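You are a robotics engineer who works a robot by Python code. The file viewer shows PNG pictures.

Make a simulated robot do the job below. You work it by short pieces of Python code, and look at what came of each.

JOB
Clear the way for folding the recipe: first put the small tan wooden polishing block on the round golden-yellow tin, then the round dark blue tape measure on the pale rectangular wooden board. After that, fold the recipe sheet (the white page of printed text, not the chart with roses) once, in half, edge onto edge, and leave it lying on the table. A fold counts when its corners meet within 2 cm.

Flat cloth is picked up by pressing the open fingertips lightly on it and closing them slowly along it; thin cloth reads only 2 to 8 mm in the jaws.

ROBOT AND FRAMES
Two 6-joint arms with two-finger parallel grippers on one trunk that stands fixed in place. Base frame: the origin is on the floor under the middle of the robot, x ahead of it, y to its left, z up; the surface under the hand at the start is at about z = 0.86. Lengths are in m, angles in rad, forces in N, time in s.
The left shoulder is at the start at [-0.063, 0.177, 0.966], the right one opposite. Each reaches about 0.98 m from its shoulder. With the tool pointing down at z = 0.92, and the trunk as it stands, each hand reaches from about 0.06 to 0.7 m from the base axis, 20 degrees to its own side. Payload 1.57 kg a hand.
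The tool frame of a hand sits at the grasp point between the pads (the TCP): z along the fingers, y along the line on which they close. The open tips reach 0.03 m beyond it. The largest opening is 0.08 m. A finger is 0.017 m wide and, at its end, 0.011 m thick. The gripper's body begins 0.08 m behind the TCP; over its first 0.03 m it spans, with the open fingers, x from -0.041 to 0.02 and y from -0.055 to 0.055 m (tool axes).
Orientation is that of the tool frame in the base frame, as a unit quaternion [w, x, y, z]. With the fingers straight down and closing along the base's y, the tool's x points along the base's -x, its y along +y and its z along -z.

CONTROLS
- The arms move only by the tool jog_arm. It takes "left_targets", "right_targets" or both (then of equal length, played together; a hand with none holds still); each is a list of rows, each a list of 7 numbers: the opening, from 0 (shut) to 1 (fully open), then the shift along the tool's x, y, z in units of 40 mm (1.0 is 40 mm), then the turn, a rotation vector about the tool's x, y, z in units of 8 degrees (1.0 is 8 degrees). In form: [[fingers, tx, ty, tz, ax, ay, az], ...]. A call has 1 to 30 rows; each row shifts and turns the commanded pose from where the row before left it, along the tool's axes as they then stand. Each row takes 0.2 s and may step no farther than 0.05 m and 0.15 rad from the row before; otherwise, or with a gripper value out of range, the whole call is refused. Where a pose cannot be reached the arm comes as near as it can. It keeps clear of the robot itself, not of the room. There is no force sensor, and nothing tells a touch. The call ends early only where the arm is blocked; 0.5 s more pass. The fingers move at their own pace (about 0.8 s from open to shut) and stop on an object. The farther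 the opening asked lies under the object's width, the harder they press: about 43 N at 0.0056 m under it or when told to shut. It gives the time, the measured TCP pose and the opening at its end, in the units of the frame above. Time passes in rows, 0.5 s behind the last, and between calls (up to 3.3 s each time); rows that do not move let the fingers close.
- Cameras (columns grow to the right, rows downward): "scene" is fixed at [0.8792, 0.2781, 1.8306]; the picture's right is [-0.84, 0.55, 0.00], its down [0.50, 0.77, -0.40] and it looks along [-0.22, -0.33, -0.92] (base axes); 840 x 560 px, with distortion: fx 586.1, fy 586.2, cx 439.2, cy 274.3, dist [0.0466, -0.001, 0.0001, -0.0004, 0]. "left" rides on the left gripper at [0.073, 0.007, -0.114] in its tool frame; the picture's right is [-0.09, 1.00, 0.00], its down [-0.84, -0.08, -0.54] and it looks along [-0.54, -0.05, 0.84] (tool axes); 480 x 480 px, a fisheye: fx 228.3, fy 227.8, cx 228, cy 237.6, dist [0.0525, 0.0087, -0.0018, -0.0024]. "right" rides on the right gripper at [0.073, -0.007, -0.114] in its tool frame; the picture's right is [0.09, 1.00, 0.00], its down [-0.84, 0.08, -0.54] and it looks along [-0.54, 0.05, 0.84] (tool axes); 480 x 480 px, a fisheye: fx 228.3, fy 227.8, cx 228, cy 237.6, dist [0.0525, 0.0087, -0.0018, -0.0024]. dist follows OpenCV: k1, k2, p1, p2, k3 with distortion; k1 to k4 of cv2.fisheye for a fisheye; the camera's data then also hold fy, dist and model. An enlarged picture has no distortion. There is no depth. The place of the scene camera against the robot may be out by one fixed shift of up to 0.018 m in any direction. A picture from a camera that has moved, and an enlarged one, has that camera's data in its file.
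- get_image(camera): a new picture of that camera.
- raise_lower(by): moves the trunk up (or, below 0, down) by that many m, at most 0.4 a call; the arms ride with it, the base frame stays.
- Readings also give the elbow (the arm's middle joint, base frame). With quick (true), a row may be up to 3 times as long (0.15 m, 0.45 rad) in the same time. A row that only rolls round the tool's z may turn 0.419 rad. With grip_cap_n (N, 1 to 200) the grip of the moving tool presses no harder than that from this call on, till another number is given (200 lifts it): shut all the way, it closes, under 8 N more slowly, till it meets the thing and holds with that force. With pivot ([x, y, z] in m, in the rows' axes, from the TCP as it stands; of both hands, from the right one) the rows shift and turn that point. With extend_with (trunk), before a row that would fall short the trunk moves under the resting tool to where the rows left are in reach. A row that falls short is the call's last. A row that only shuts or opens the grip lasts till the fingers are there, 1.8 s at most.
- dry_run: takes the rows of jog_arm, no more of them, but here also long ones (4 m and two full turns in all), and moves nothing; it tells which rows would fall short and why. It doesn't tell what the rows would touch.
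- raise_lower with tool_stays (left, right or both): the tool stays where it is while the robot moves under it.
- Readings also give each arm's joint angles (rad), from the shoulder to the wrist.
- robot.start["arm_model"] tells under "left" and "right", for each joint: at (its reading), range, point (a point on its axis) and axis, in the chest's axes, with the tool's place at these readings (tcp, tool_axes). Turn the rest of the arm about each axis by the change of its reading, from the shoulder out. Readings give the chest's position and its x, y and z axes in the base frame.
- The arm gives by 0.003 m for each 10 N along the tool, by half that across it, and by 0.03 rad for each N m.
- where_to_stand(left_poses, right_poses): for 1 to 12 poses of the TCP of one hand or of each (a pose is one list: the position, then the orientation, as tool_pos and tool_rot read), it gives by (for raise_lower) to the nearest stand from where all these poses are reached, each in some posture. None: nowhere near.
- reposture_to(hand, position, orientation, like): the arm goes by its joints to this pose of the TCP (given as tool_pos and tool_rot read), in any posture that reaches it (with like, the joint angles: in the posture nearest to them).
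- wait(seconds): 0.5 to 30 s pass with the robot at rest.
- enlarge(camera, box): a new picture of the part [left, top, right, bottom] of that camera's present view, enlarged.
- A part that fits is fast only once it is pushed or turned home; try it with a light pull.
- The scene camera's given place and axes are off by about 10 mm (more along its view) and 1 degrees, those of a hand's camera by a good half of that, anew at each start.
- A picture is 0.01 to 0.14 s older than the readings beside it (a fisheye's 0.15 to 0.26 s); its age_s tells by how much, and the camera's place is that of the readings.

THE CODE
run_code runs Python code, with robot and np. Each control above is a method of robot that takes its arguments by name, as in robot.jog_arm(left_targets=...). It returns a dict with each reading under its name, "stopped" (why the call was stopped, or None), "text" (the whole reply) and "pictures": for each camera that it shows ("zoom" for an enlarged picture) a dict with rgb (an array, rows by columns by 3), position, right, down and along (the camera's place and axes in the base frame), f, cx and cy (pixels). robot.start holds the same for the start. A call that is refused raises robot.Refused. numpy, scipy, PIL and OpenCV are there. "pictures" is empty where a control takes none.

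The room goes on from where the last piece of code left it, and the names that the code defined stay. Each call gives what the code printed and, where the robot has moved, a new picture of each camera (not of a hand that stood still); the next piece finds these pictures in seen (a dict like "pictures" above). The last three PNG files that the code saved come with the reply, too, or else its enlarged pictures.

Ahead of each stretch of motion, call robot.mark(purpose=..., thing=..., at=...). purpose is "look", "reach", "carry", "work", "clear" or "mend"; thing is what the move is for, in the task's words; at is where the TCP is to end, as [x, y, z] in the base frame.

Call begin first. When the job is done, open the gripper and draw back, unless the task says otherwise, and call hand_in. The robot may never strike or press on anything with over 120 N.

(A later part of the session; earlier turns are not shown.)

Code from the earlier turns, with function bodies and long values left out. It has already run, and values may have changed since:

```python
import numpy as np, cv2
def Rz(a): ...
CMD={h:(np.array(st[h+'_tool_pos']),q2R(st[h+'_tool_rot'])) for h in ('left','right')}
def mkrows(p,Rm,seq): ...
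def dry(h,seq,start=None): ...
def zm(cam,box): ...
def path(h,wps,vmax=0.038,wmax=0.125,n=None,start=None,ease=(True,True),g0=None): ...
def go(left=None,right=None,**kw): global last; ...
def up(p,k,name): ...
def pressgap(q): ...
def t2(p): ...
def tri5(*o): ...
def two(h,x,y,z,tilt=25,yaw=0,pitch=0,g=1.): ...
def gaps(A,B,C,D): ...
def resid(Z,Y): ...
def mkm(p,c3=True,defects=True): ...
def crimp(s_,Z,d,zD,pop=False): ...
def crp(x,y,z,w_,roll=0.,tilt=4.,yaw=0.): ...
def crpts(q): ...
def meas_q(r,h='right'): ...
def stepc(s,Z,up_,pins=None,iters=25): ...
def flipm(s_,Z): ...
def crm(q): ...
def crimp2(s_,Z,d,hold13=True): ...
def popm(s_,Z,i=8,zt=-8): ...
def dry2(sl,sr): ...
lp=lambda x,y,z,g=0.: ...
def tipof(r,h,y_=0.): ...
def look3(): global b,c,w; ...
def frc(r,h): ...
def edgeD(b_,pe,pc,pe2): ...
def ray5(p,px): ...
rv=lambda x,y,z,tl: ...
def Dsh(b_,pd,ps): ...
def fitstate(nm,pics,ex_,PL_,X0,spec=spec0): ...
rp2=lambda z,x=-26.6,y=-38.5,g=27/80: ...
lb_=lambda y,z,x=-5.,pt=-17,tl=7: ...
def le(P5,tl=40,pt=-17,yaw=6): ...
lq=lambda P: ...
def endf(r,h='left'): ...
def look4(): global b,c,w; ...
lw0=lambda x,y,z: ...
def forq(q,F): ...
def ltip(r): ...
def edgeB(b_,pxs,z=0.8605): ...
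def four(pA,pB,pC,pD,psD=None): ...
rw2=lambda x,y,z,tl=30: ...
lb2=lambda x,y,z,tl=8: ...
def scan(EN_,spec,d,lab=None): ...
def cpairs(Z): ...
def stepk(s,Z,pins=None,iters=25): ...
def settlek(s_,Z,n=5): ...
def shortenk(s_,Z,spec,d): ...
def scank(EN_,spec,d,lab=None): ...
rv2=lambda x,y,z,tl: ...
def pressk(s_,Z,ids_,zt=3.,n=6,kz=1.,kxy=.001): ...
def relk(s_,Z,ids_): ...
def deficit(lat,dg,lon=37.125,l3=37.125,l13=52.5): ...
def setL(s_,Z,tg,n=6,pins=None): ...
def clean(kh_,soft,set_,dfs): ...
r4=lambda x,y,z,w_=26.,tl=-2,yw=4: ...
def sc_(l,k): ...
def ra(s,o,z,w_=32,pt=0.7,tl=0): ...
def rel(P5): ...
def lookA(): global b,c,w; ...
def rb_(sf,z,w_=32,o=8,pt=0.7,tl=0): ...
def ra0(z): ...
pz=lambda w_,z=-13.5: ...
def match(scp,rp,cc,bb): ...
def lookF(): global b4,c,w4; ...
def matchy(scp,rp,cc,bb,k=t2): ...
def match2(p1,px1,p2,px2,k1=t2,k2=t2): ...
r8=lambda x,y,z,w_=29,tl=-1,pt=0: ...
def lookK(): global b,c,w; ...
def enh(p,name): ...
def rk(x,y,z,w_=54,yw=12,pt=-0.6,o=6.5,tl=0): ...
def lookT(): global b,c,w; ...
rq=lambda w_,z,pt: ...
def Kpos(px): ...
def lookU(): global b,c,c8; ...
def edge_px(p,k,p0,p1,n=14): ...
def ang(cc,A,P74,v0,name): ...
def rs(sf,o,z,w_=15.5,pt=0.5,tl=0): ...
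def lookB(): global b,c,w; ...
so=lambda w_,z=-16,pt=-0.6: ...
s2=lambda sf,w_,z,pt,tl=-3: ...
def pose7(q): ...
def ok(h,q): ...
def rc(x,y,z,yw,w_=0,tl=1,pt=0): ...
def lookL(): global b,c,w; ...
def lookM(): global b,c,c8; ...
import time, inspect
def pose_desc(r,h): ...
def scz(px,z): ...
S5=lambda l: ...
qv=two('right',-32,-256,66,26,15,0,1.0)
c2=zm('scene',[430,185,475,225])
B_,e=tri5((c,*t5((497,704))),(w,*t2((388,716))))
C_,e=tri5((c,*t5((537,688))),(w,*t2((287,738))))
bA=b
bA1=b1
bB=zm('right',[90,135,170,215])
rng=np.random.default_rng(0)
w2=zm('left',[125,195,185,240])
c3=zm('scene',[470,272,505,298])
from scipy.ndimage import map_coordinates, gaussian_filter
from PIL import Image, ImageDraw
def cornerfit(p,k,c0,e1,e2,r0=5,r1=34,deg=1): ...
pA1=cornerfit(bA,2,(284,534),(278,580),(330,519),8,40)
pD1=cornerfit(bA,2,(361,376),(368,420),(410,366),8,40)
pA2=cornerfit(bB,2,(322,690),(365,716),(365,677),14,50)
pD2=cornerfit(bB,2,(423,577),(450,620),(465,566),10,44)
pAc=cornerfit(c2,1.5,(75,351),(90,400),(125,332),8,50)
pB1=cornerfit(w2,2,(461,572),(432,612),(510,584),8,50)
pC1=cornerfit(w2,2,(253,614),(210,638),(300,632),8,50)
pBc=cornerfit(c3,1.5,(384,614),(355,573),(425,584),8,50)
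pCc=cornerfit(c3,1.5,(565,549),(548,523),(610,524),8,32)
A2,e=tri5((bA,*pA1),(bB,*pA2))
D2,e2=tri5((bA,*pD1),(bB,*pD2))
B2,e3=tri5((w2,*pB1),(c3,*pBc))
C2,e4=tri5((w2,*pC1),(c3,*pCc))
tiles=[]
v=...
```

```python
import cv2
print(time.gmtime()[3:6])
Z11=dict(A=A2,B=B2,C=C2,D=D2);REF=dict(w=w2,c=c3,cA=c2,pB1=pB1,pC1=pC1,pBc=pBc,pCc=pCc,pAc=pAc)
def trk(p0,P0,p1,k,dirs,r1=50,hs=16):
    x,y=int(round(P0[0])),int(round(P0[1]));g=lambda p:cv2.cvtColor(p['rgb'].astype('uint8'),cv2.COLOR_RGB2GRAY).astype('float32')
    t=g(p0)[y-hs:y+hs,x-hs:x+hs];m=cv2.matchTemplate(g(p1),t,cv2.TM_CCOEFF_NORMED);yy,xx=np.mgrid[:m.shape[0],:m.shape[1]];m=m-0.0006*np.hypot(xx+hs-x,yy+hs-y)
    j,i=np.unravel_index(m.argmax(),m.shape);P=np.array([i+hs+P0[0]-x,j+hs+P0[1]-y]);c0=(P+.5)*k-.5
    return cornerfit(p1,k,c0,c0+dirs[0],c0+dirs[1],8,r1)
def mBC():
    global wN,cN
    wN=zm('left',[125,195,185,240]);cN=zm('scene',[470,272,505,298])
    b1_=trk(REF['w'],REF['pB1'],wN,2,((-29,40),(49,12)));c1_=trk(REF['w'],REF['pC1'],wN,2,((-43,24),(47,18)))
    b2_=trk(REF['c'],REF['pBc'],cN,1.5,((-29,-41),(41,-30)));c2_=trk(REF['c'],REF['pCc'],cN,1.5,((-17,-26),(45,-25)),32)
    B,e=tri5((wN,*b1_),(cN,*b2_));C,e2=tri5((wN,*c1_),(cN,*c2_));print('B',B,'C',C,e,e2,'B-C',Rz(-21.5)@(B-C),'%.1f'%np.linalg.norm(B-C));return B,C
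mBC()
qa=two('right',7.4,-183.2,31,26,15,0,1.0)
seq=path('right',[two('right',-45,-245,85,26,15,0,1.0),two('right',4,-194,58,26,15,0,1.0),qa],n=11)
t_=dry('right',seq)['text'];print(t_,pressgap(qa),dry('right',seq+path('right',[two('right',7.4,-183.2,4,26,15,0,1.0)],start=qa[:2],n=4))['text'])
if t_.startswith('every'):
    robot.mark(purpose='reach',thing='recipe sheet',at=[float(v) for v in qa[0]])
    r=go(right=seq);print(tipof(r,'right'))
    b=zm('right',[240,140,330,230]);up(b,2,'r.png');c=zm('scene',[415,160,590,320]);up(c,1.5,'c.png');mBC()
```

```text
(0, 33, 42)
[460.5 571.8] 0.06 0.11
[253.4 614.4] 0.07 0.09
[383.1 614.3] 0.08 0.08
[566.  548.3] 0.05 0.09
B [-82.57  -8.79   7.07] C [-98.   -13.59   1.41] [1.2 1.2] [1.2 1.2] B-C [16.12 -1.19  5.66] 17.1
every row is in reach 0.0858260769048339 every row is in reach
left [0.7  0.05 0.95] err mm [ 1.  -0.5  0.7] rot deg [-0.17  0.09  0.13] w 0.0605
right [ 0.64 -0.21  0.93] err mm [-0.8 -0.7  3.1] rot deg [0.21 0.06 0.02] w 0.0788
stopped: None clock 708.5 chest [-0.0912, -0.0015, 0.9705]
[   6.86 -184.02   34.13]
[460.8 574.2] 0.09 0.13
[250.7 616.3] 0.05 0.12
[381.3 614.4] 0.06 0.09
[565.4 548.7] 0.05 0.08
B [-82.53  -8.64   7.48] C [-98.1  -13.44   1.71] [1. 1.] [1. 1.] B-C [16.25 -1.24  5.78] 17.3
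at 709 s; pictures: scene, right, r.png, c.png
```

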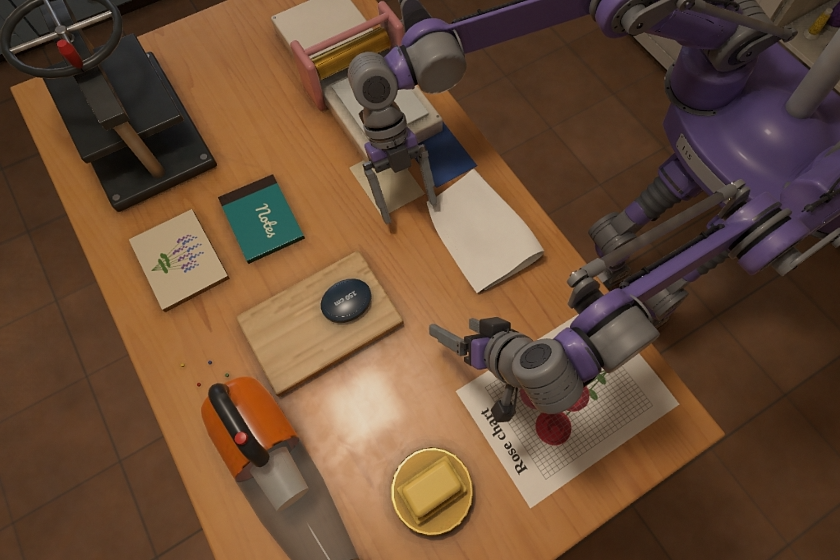

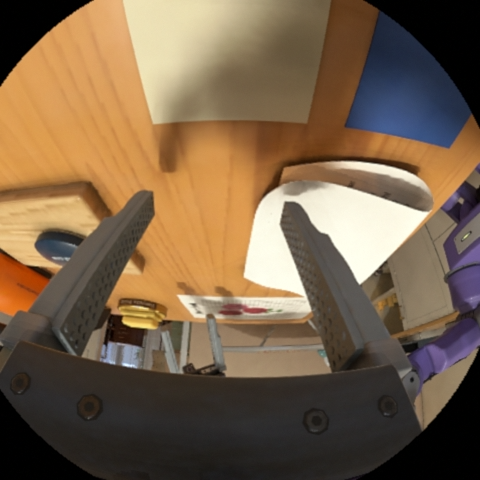

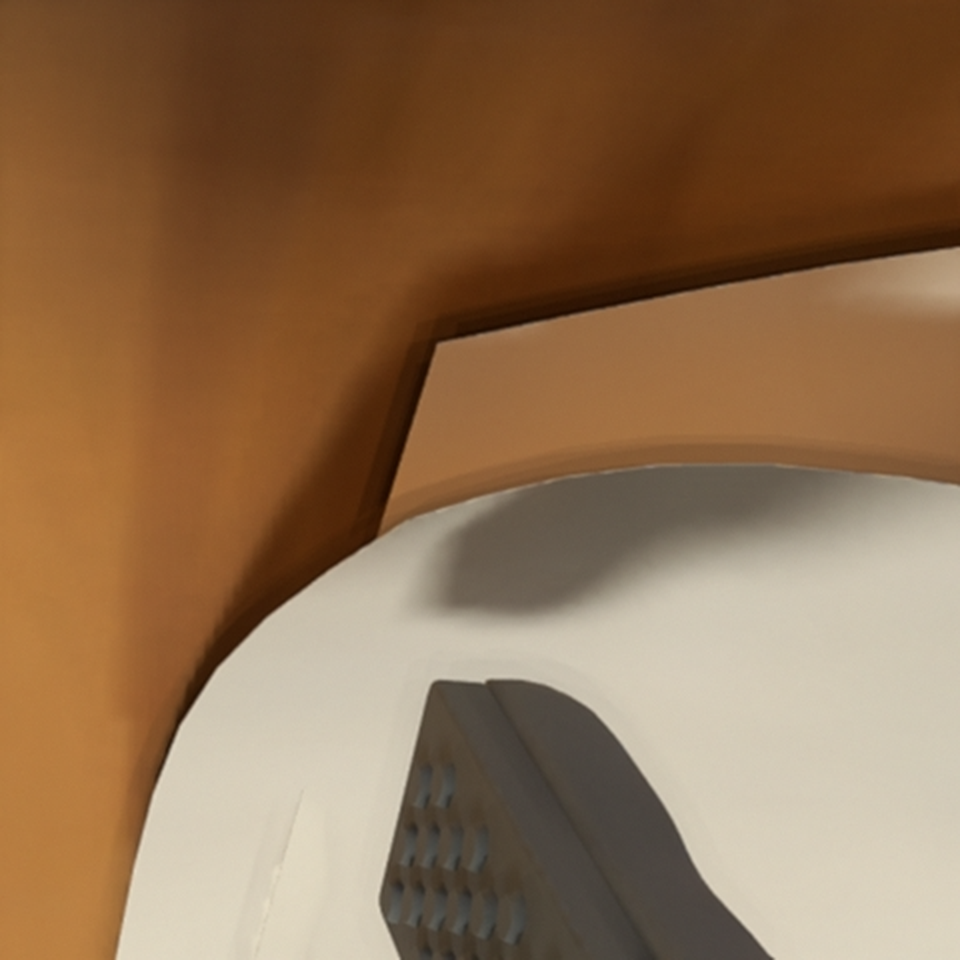

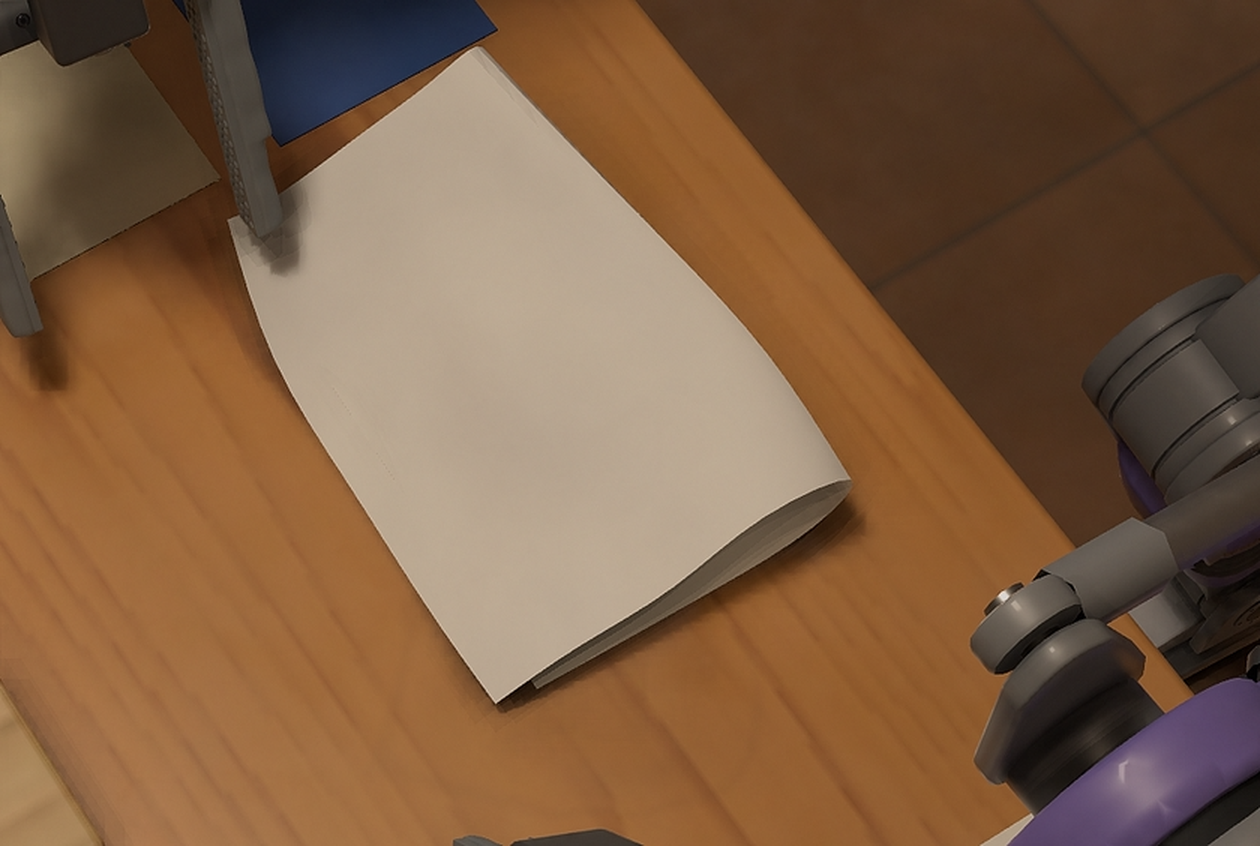

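```python
bC=b
pD3=cornerfit(bC,2,(436,342),(423,390),(485,333),8,50)
pA3=cornerfit(bC,2,(408,517),(370,544),(455,503),10,50)
for nm,obs in (('12',(0,1)),('13',(0,2)),('23',(1,2)),('123',(0,1,2))):
    As=[(bA,*pA1),(bB,*pA2),(bC,*pA3)];Ds=[(bA,*pD1),(bB,*pD2),(bC,*pD3)]
    a_,e=tri5(*[As[i] for i in obs]);d_,e2=tri5(*[Ds[i] for i in obs]);print(nm,a_,e,d_,e2,end=' ');gaps(a_,B2,C2,d_)
print(tri5((bC,*pA3),(c2,*pAc)))
```

```text
[436.8 342.4] 0.05 0.07
[407.9 518.4] 0.14 0.06
12 [ -28.17 -196.66   24.5 ] [0.7 0.7] [ -32.69 -196.29    5.55] [0.7 0.7] B-C [16.1 -0.7  5.7] 17.1 | A-D [ 4.1 -1.9 19. ] 19.5
13 [ -28.78 -192.33   21.5 ] [0.2 0.2] [ -33.41 -192.06    2.2 ] [0.1 0.1] B-C [16.1 -0.7  5.7] 17.1 | A-D [ 4.3 -1.8 19.3] 19.9
23 [ -27.45 -194.31   22.6 ] [0.7 0.7] [ -32.07 -193.95    3.51] [0.7 0.7] B-C [16.1 -0.8  5.7] 17.1 | A-D [ 4.2 -1.9 19.1] 19.6
123 [ -27.85 -194.3    22.86] [0.8 1.  0.5] [ -32.45 -193.96    3.75] [0.8 1.  0.6] B-C [16.1 -0.8  5.7] 17.1 | A-D [ 4.2 -1.9 19.1] 19.7
(array([ -27.65, -196.19,   25.71]), array([1.5, 1.5]))
at 709 s; pictures: none, as the robot has not moved
```

```python
qp=two('right',8.4,-183.8,10,26,15,0,1.0)
robot.mark(purpose='work',thing='recipe sheet',at=[float(v) for v in qp[0]])
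r=go(right=path('right',[qp],n=6));print(tipof(r,'right'))
b=zm('right',[240,140,330,230]);up(b,2,'r.png');c=zm('scene',[415,160,590,320]);up(c,1.5,'c.png');mBC();up(wN,2,'l.png')
```

```text
left [0.7  0.05 0.95] err mm [ 1.  -0.5  0.8] rot deg [-0.17  0.09  0.13] w 0.0605
right [ 0.65 -0.21  0.9 ] err mm [-0.7  0.6  1. ] rot deg [0.21 0.06 0.02] w 0.0788
stopped: None clock 710.2 chest [-0.0913, -0.0015, 0.9705]
[   7.46 -183.36   11.03]
[494.  605.1] 0.09 0.14
[252.  631.3] 0.05 0.11
[366.8 605.5] 0.07 0.05
[571.4 541.9] 0.11 0.14
B [-81.11  -8.24  10.91] C [-98.44 -13.49   2.77] [1. 1.] [1.1 1.1] B-C [18.05 -1.47  8.14] 19.9
at 710 s; pictures: scene, right, r.png, c.png, l.png
```

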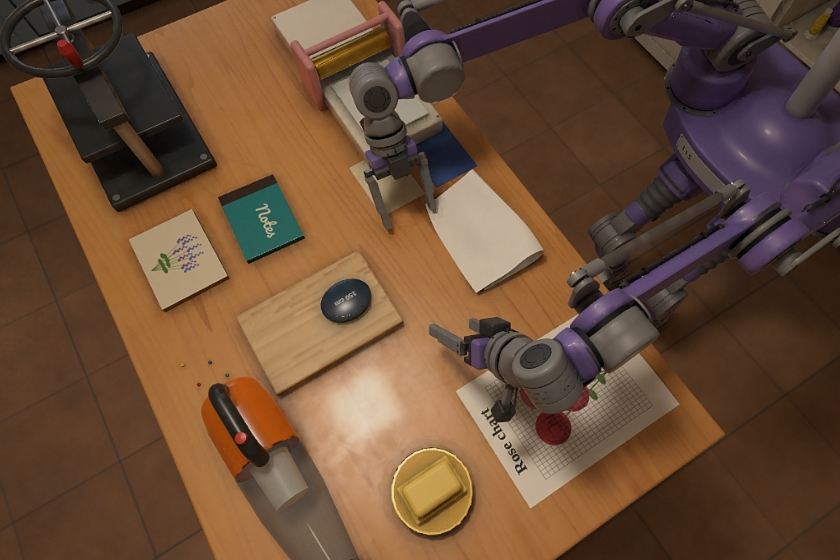

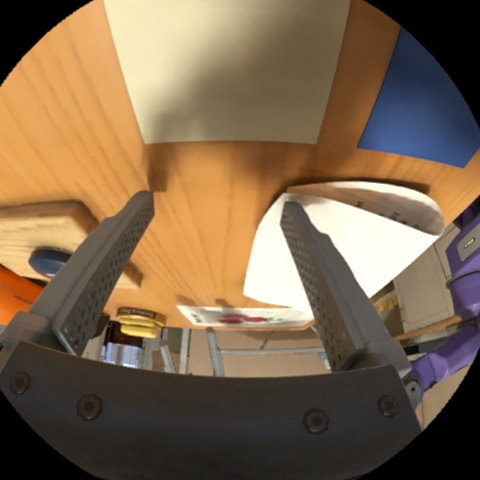

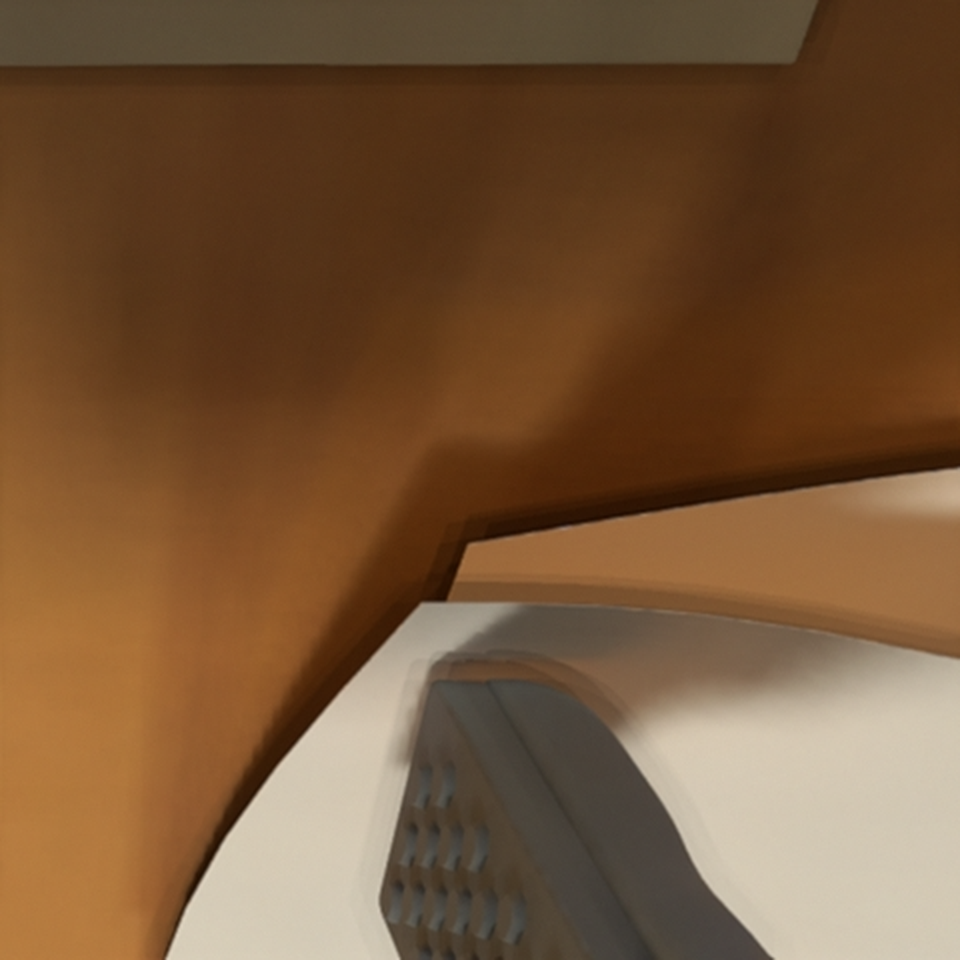

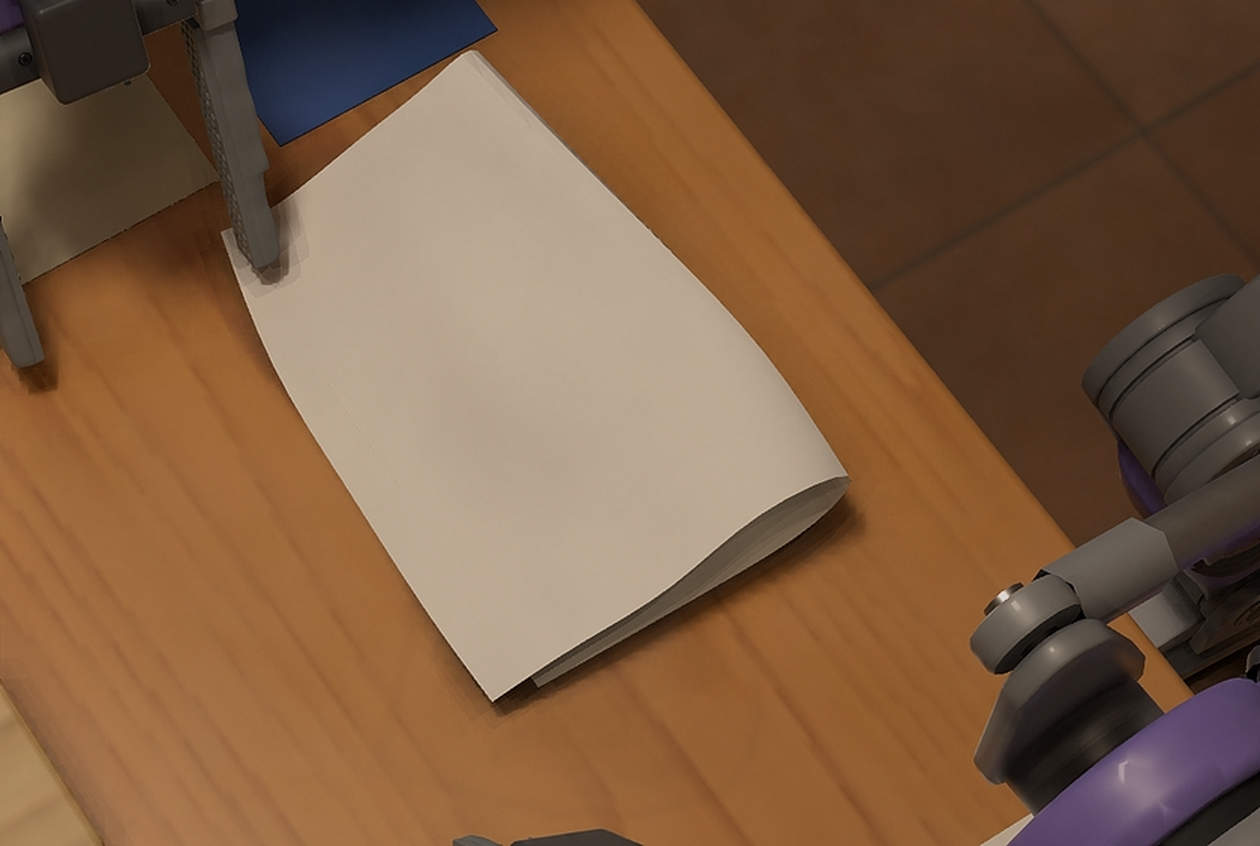

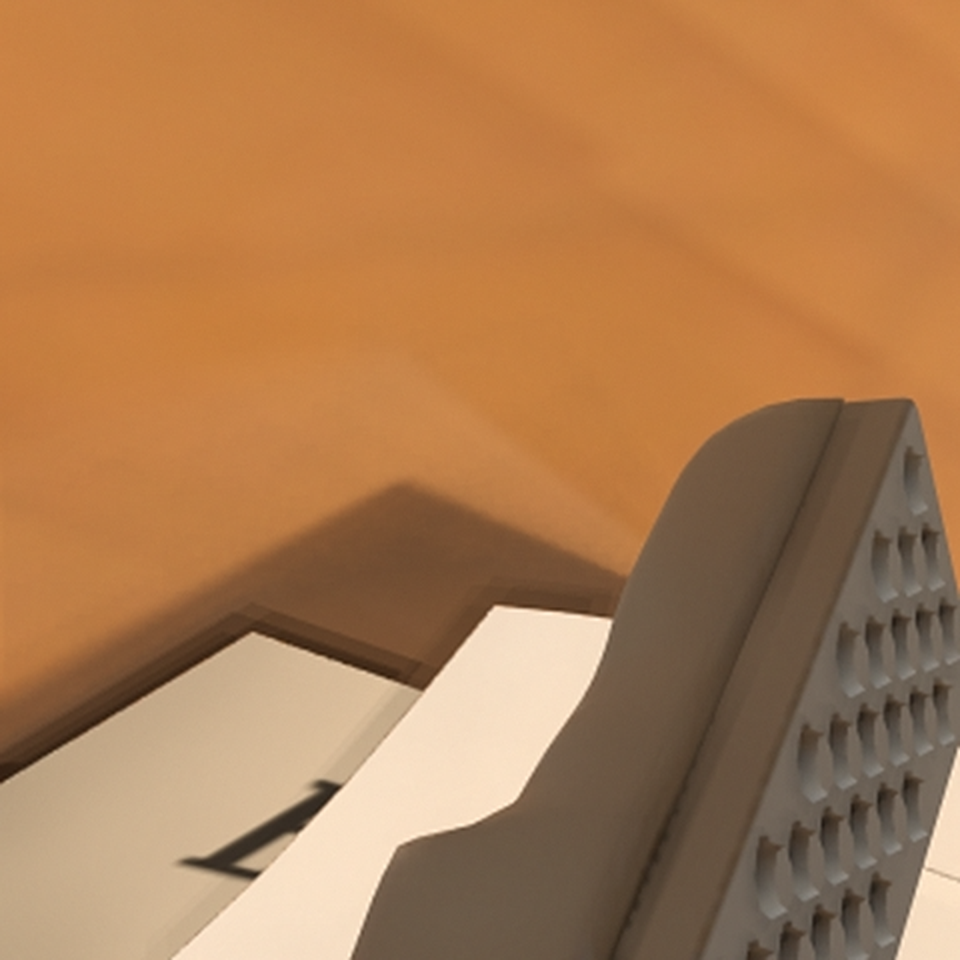

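```python
qu=two('right',7.4,-183.2,30,26,15,0,1.0)
seq=path('right',[qu],n=7,ease=(True,False))+path('right',[two('right',-2,-200,52,26,15,0,1.0),qv],start=qu[:2],n=7)
robot.mark(purpose='clear',thing='recipe sheet',at=[float(v) for v in qv[0]])
r=go(right=seq)
Bn,Cn=mBC();up(wN,2,'l.png')
b=zm('right',[175,155,255,235]);up(b,2,'r.png');cA=zm('scene',[430,185,475,225]);up(cA,1.5,'c.png')
a1=trk(bA,pA1,b,2,((-6,46),(46,-15)),40);d1=trk(bA,pD1,b,2,((7,44),(49,-10)),40);ac=trk(c2,pAc,cA,1.5,((15,49),(50,-19)))
print('A',tri5((b,*a1),(cA,*ac)),'before',tri5((bA,*pA1),(c2,*pAc)))
```

```text
left [0.7  0.05 0.95] err mm [ 1.1 -0.5  0.7] rot deg [-0.17  0.09  0.13] w 0.0605
right [ 0.58 -0.26  0.96] err mm [1.4 0.7 1.6] rot deg [0.21 0.06 0.02] w 0.0788
stopped: None clock 713.8 chest [-0.0912, -0.0015, 0.9705]
[465.1 571.6] 0.07 0.12
[253.3 615.2] 0.06 0.14
[377.7 615.6] 0.06 0.07
[564.4 547.8] 0.07 0.1
B [-82.23  -8.67   7.32] C [-98.01 -13.6    1.52] [1.1 1.1] [1.1 1.1] B-C [16.49 -1.19  5.8 ] 17.5
[294.9 542.6] 0.09 0.06
[374.5 384.5] 0.07 0.09
[ 71.7 350.6] 0.16 0.12
A (array([ -28.13, -196.89,   25.63]), array([0.7, 0.7])) before (array([ -28.61, -196.9 ,   25.7 ]), array([0.4, 0.4]))
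at 714 s; pictures: scene, right, l.png, r.png, c.png
```

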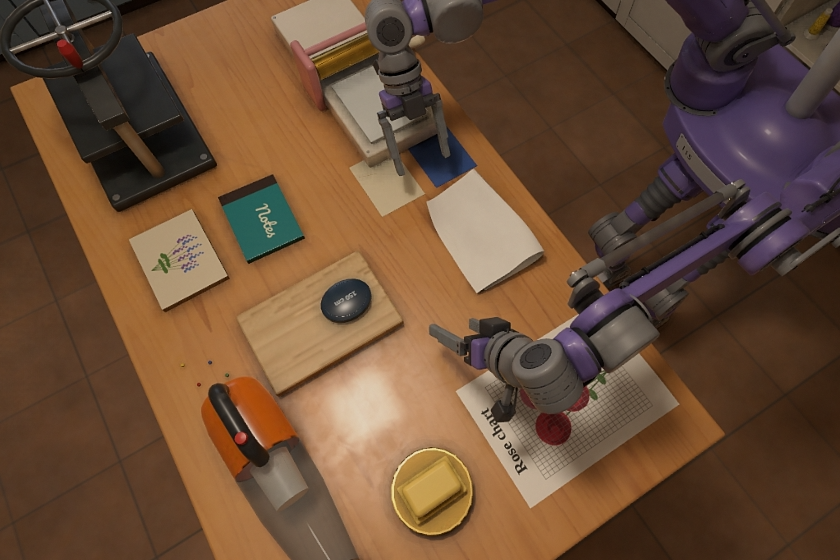

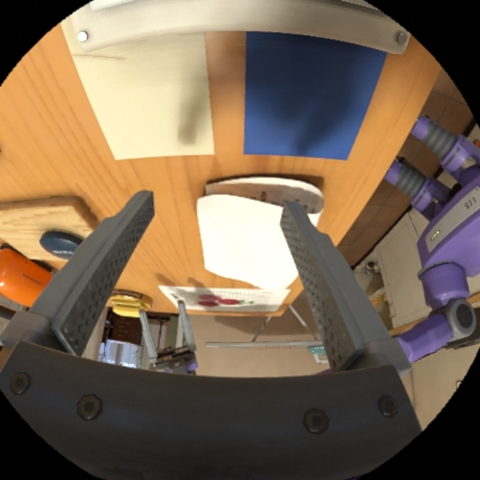

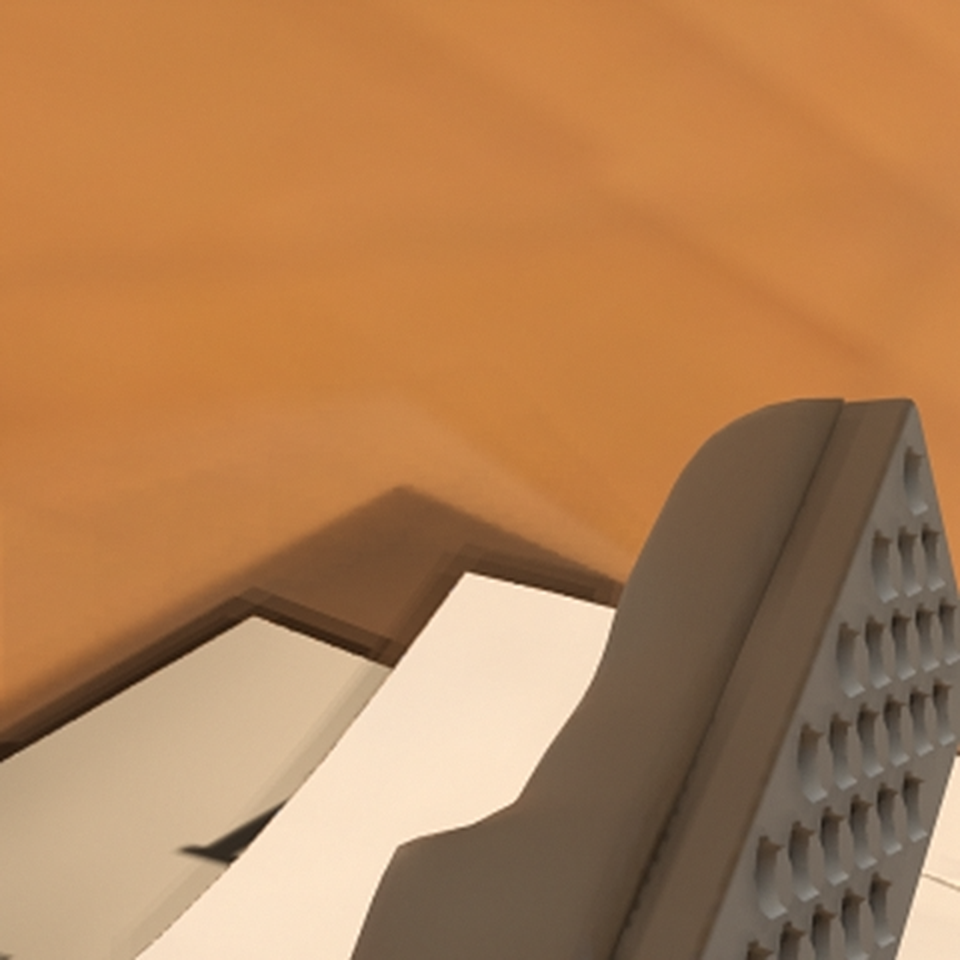

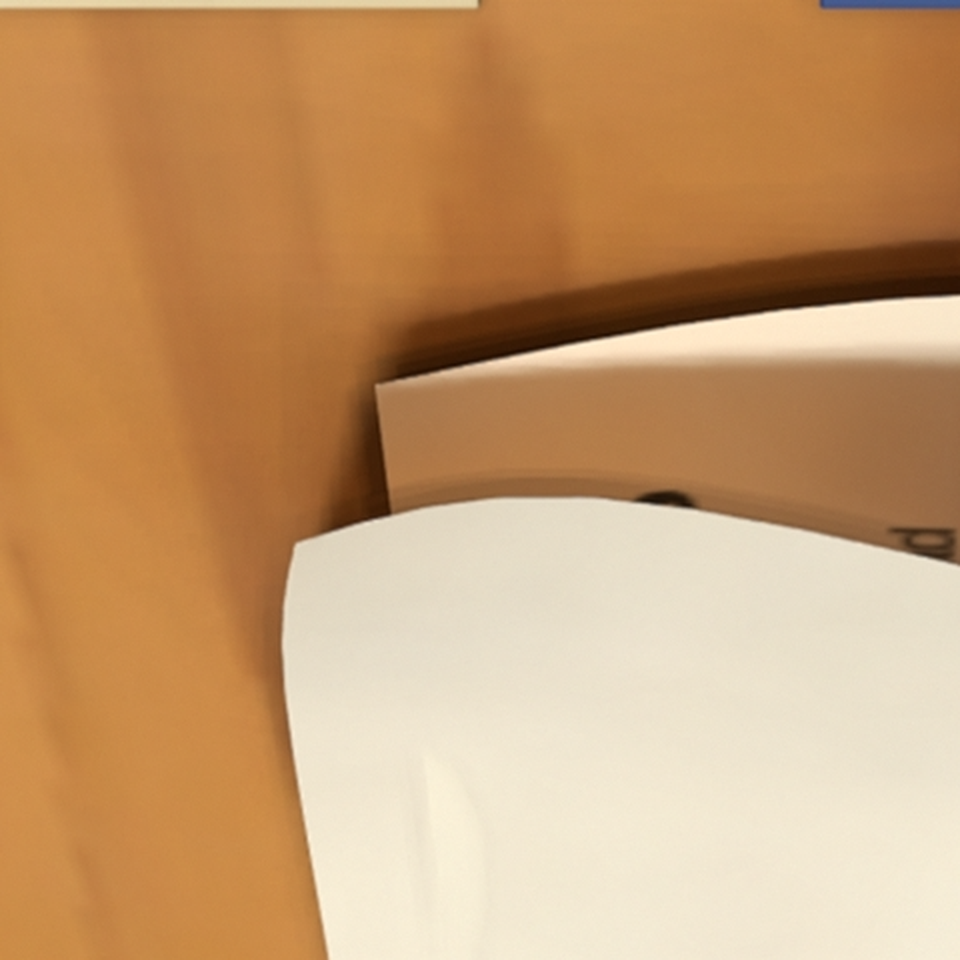

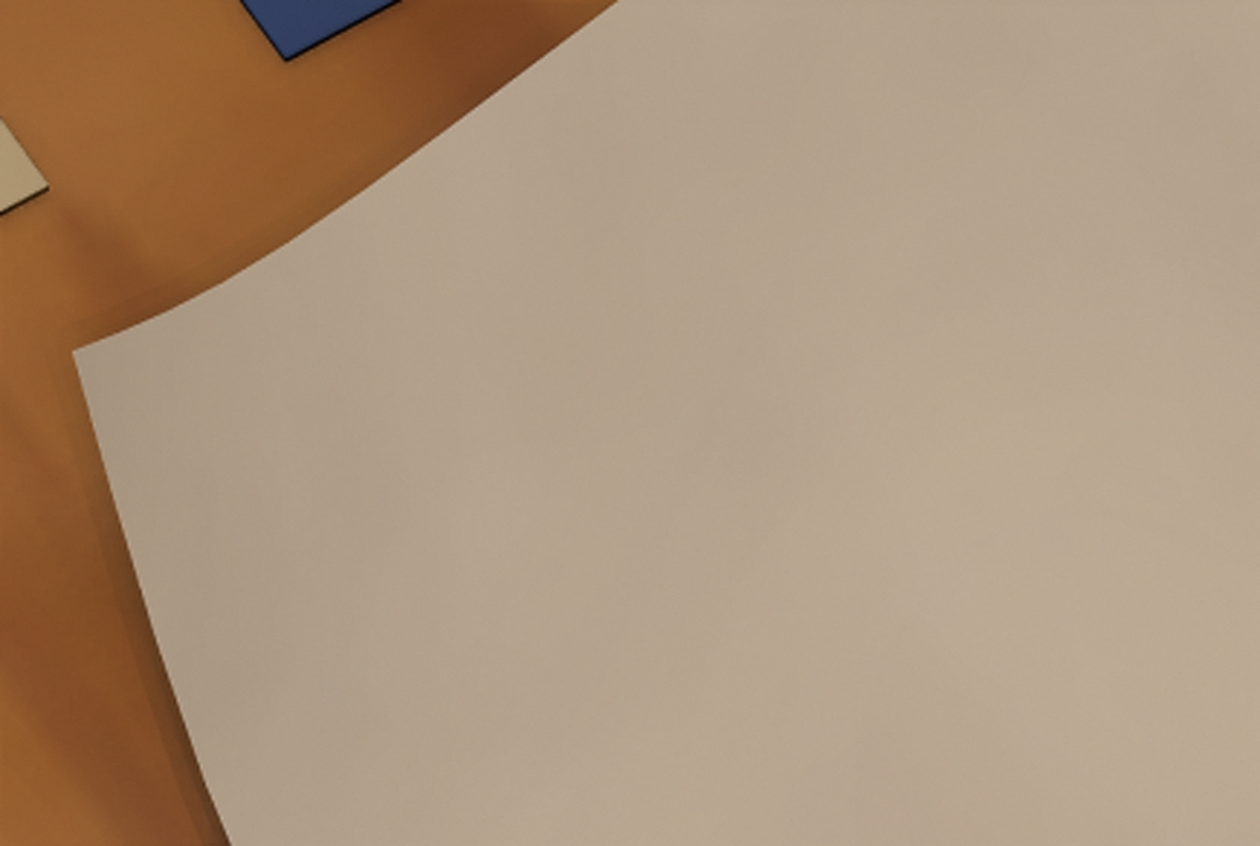

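```python
bD,aD,dD,acD,cAD=b,a1,d1,ac,cA
qR=two('right',-122,-296,100,26,15,0,1.0)
PL,RL=CMD['left'];qL=(PL+np.array([-0.11,0.11,0.09]),RL,1.0)
print(PL,qL[0])
sR=path('right',[qR],n=8);sL=path('left',[qL],n=8)
print(robot.dry_run(left_targets=mkrows(*CMD['left'],sL),right_targets=mkrows(*CMD['right'],sR))['text'])
```

```text
[0.7  0.05 0.95] [0.59 0.16 1.04]
every row is in reach
at 714 s; pictures: scene
```

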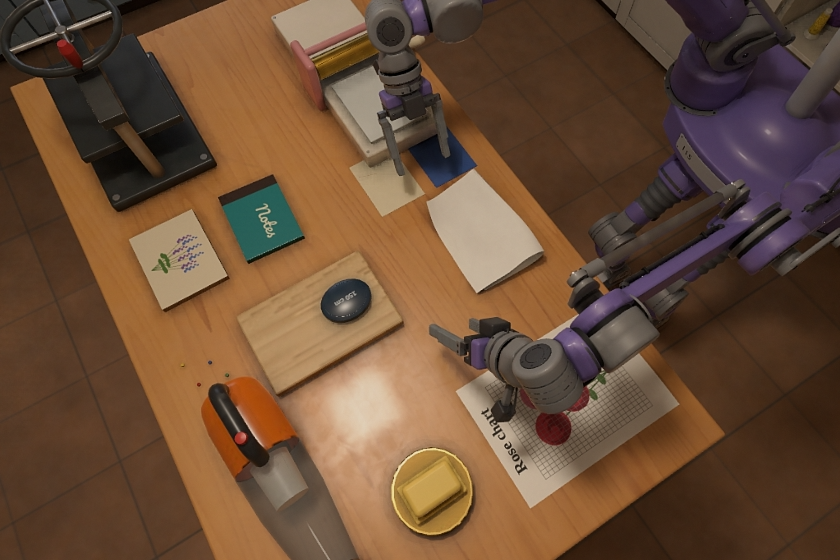

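```python
robot.mark(purpose='clear',thing='recipe sheet',at=[float(v) for v in qR[0]])
r=go(left=sL,right=sR)
robot.wait(seconds=2)
bE=zm('right',[90,135,170,215]);up(bE,2,'r.png')
aE=trk(bB,pA2,bE,2,((43,26),(43,-13)),50);dE=trk(bB,pD2,bE,2,((27,43),(42,-11)),44)
Af,e=tri5((bD,*aD),(bE,*aE));Df,e2=tri5((bD,*dD),(bE,*dE));print(Af,Df,e,e2);gaps(Af,Bn,Cn,Df)
cAf=zm('scene',[430,185,475,225]);trk(c2,pAc,cAf,1.5,((15,49),(50,-19)))
cF=zm('scene',[470,272,505,298]);trk(REF['c'],REF['pBc'],cF,1.5,((-29,-41),(41,-30)));trk(REF['c'],REF['pCc'],cF,1.5,((-17,-26),(45,-25)),32)
cAll=zm('scene',[220,140,640,545]);up(cAll,1.5,'c.png')
s_=robot.start['pictures']['scene']['rgb'];n_=robot.get_image(camera='scene')['pictures']['scene']['rgb']
Image.fromarray(np.vstack([s_,n_]).astype('uint8')).save('l.png')
```

```text
left [0.59 0.17 1.04] err mm [1.3 0.1 2.2] rot deg [-0.09  0.24  0.35] w 0.0777
right [ 0.48 -0.27  1.  ] err mm [0.  0.7 3.6] rot deg [0.21 0.06 0.02] w 0.0788
stopped: None clock 716.5 chest [-0.0914, -0.0015, 0.9702]
[369.3 571.1] 0.01 0.09
[467.7 467.8] 0.05 0.11
[ -27.7  -195.51   24.14] [ -32.57 -195.16    5.08] [0.2 0.2] [0.2 0.2]
B-C [16.5 -0.7  5.8] 17.5 | A-D [ 4.5 -2.  19.1] 19.7
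[ 71.7 350.6] 0.16 0.13
[377.7 615.5] 0.06 0.07
[564.4 547.8] 0.07 0.11
at 718 s; pictures: scene, right, left, r.png, c.png, l.png
```

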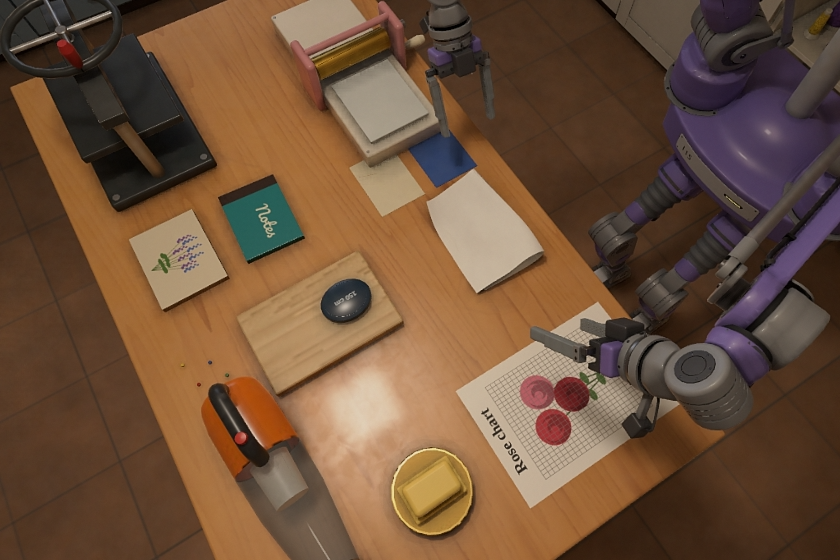

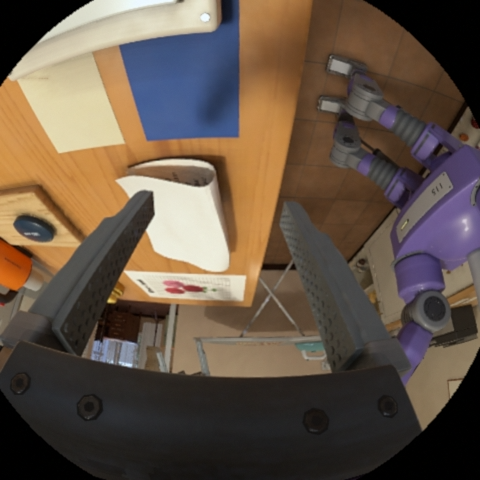

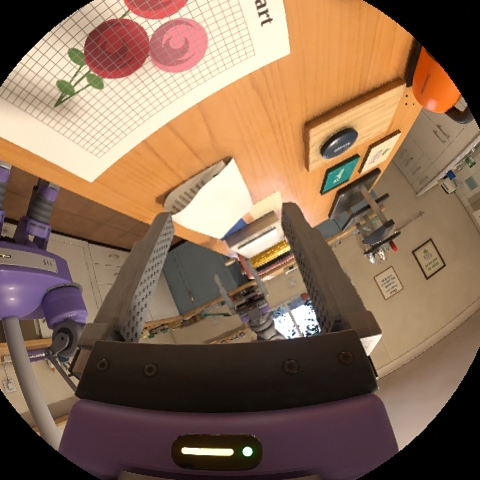

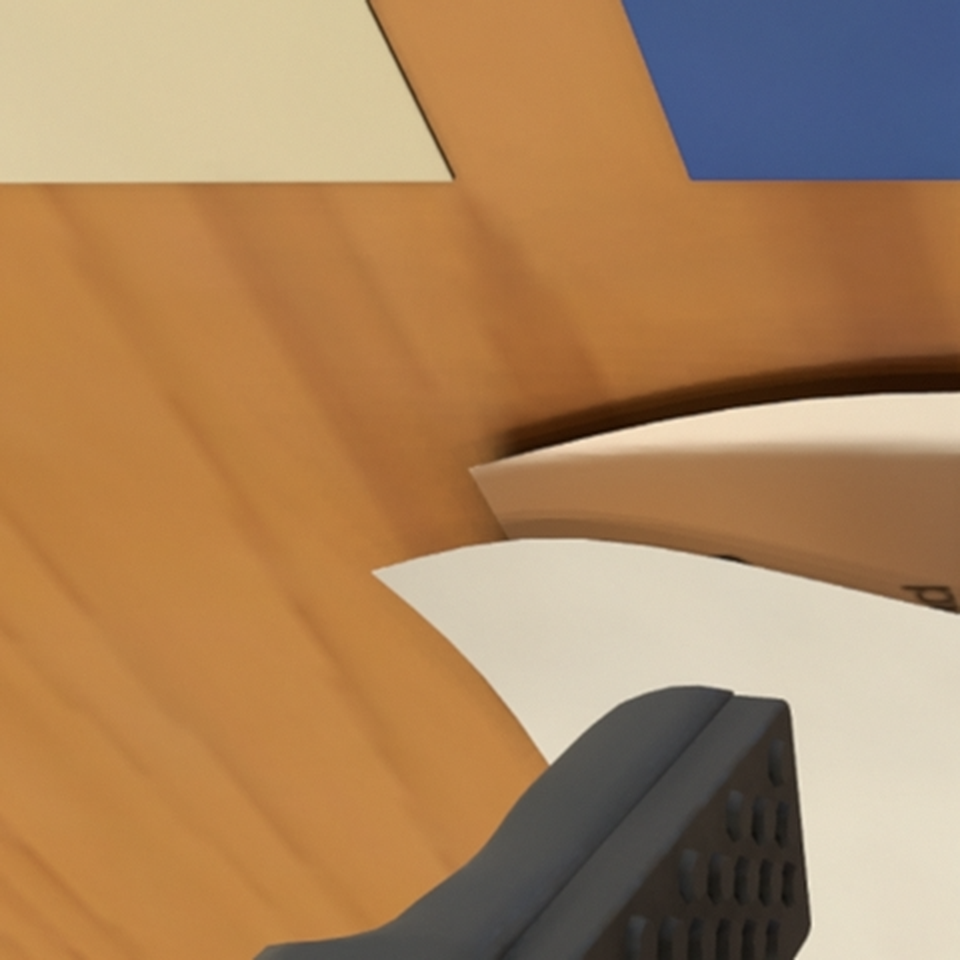

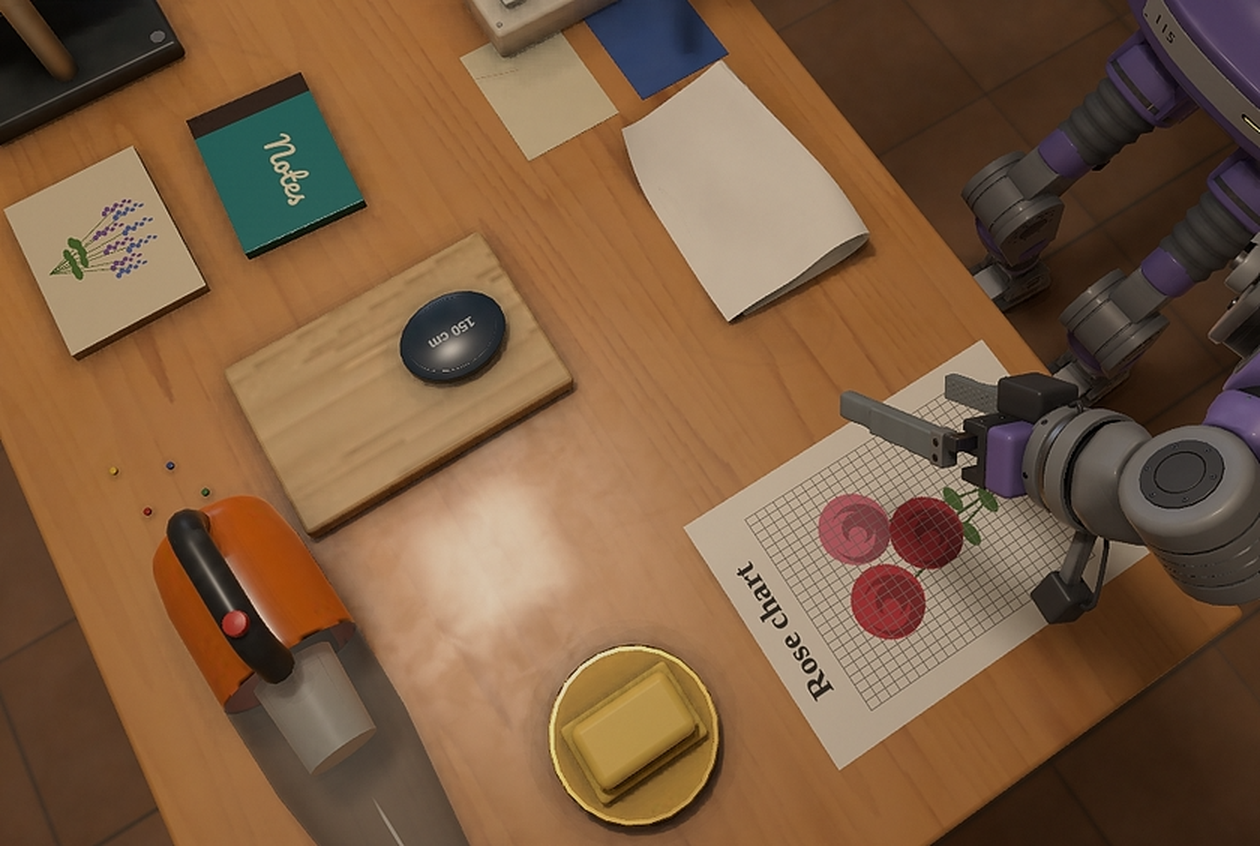

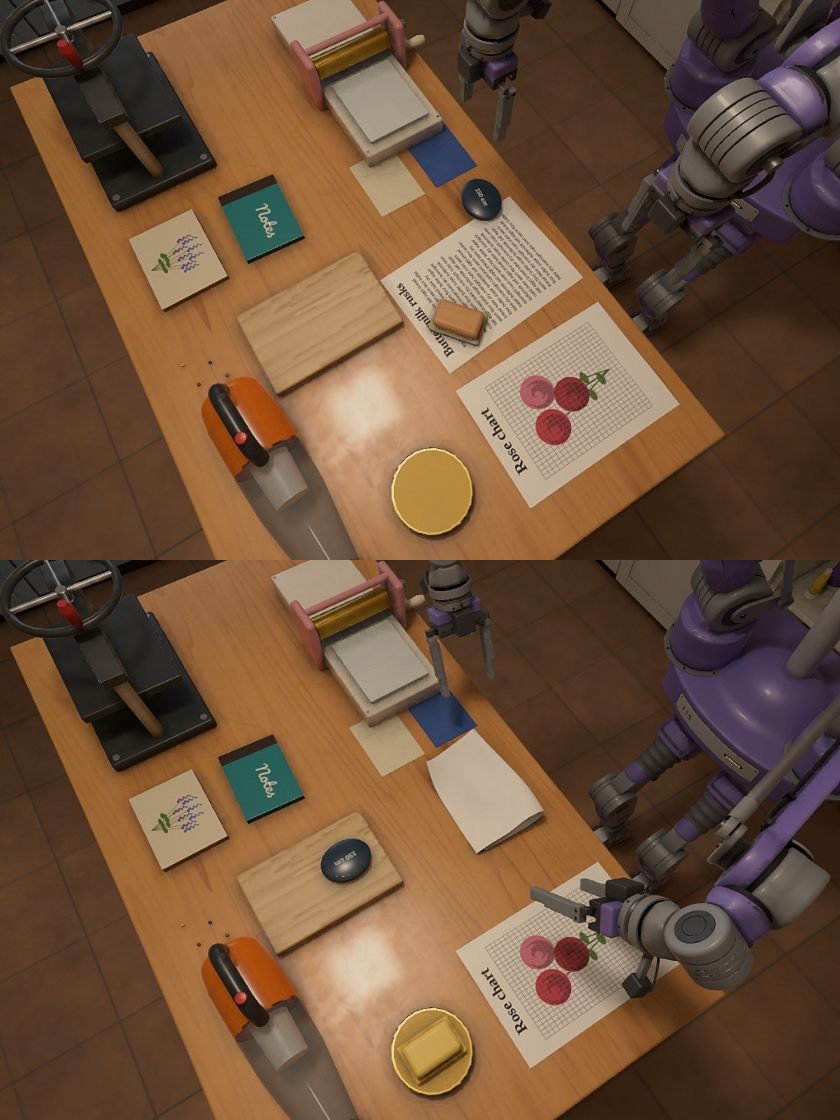

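Request:
hand_in()

```text
Handed in.
```

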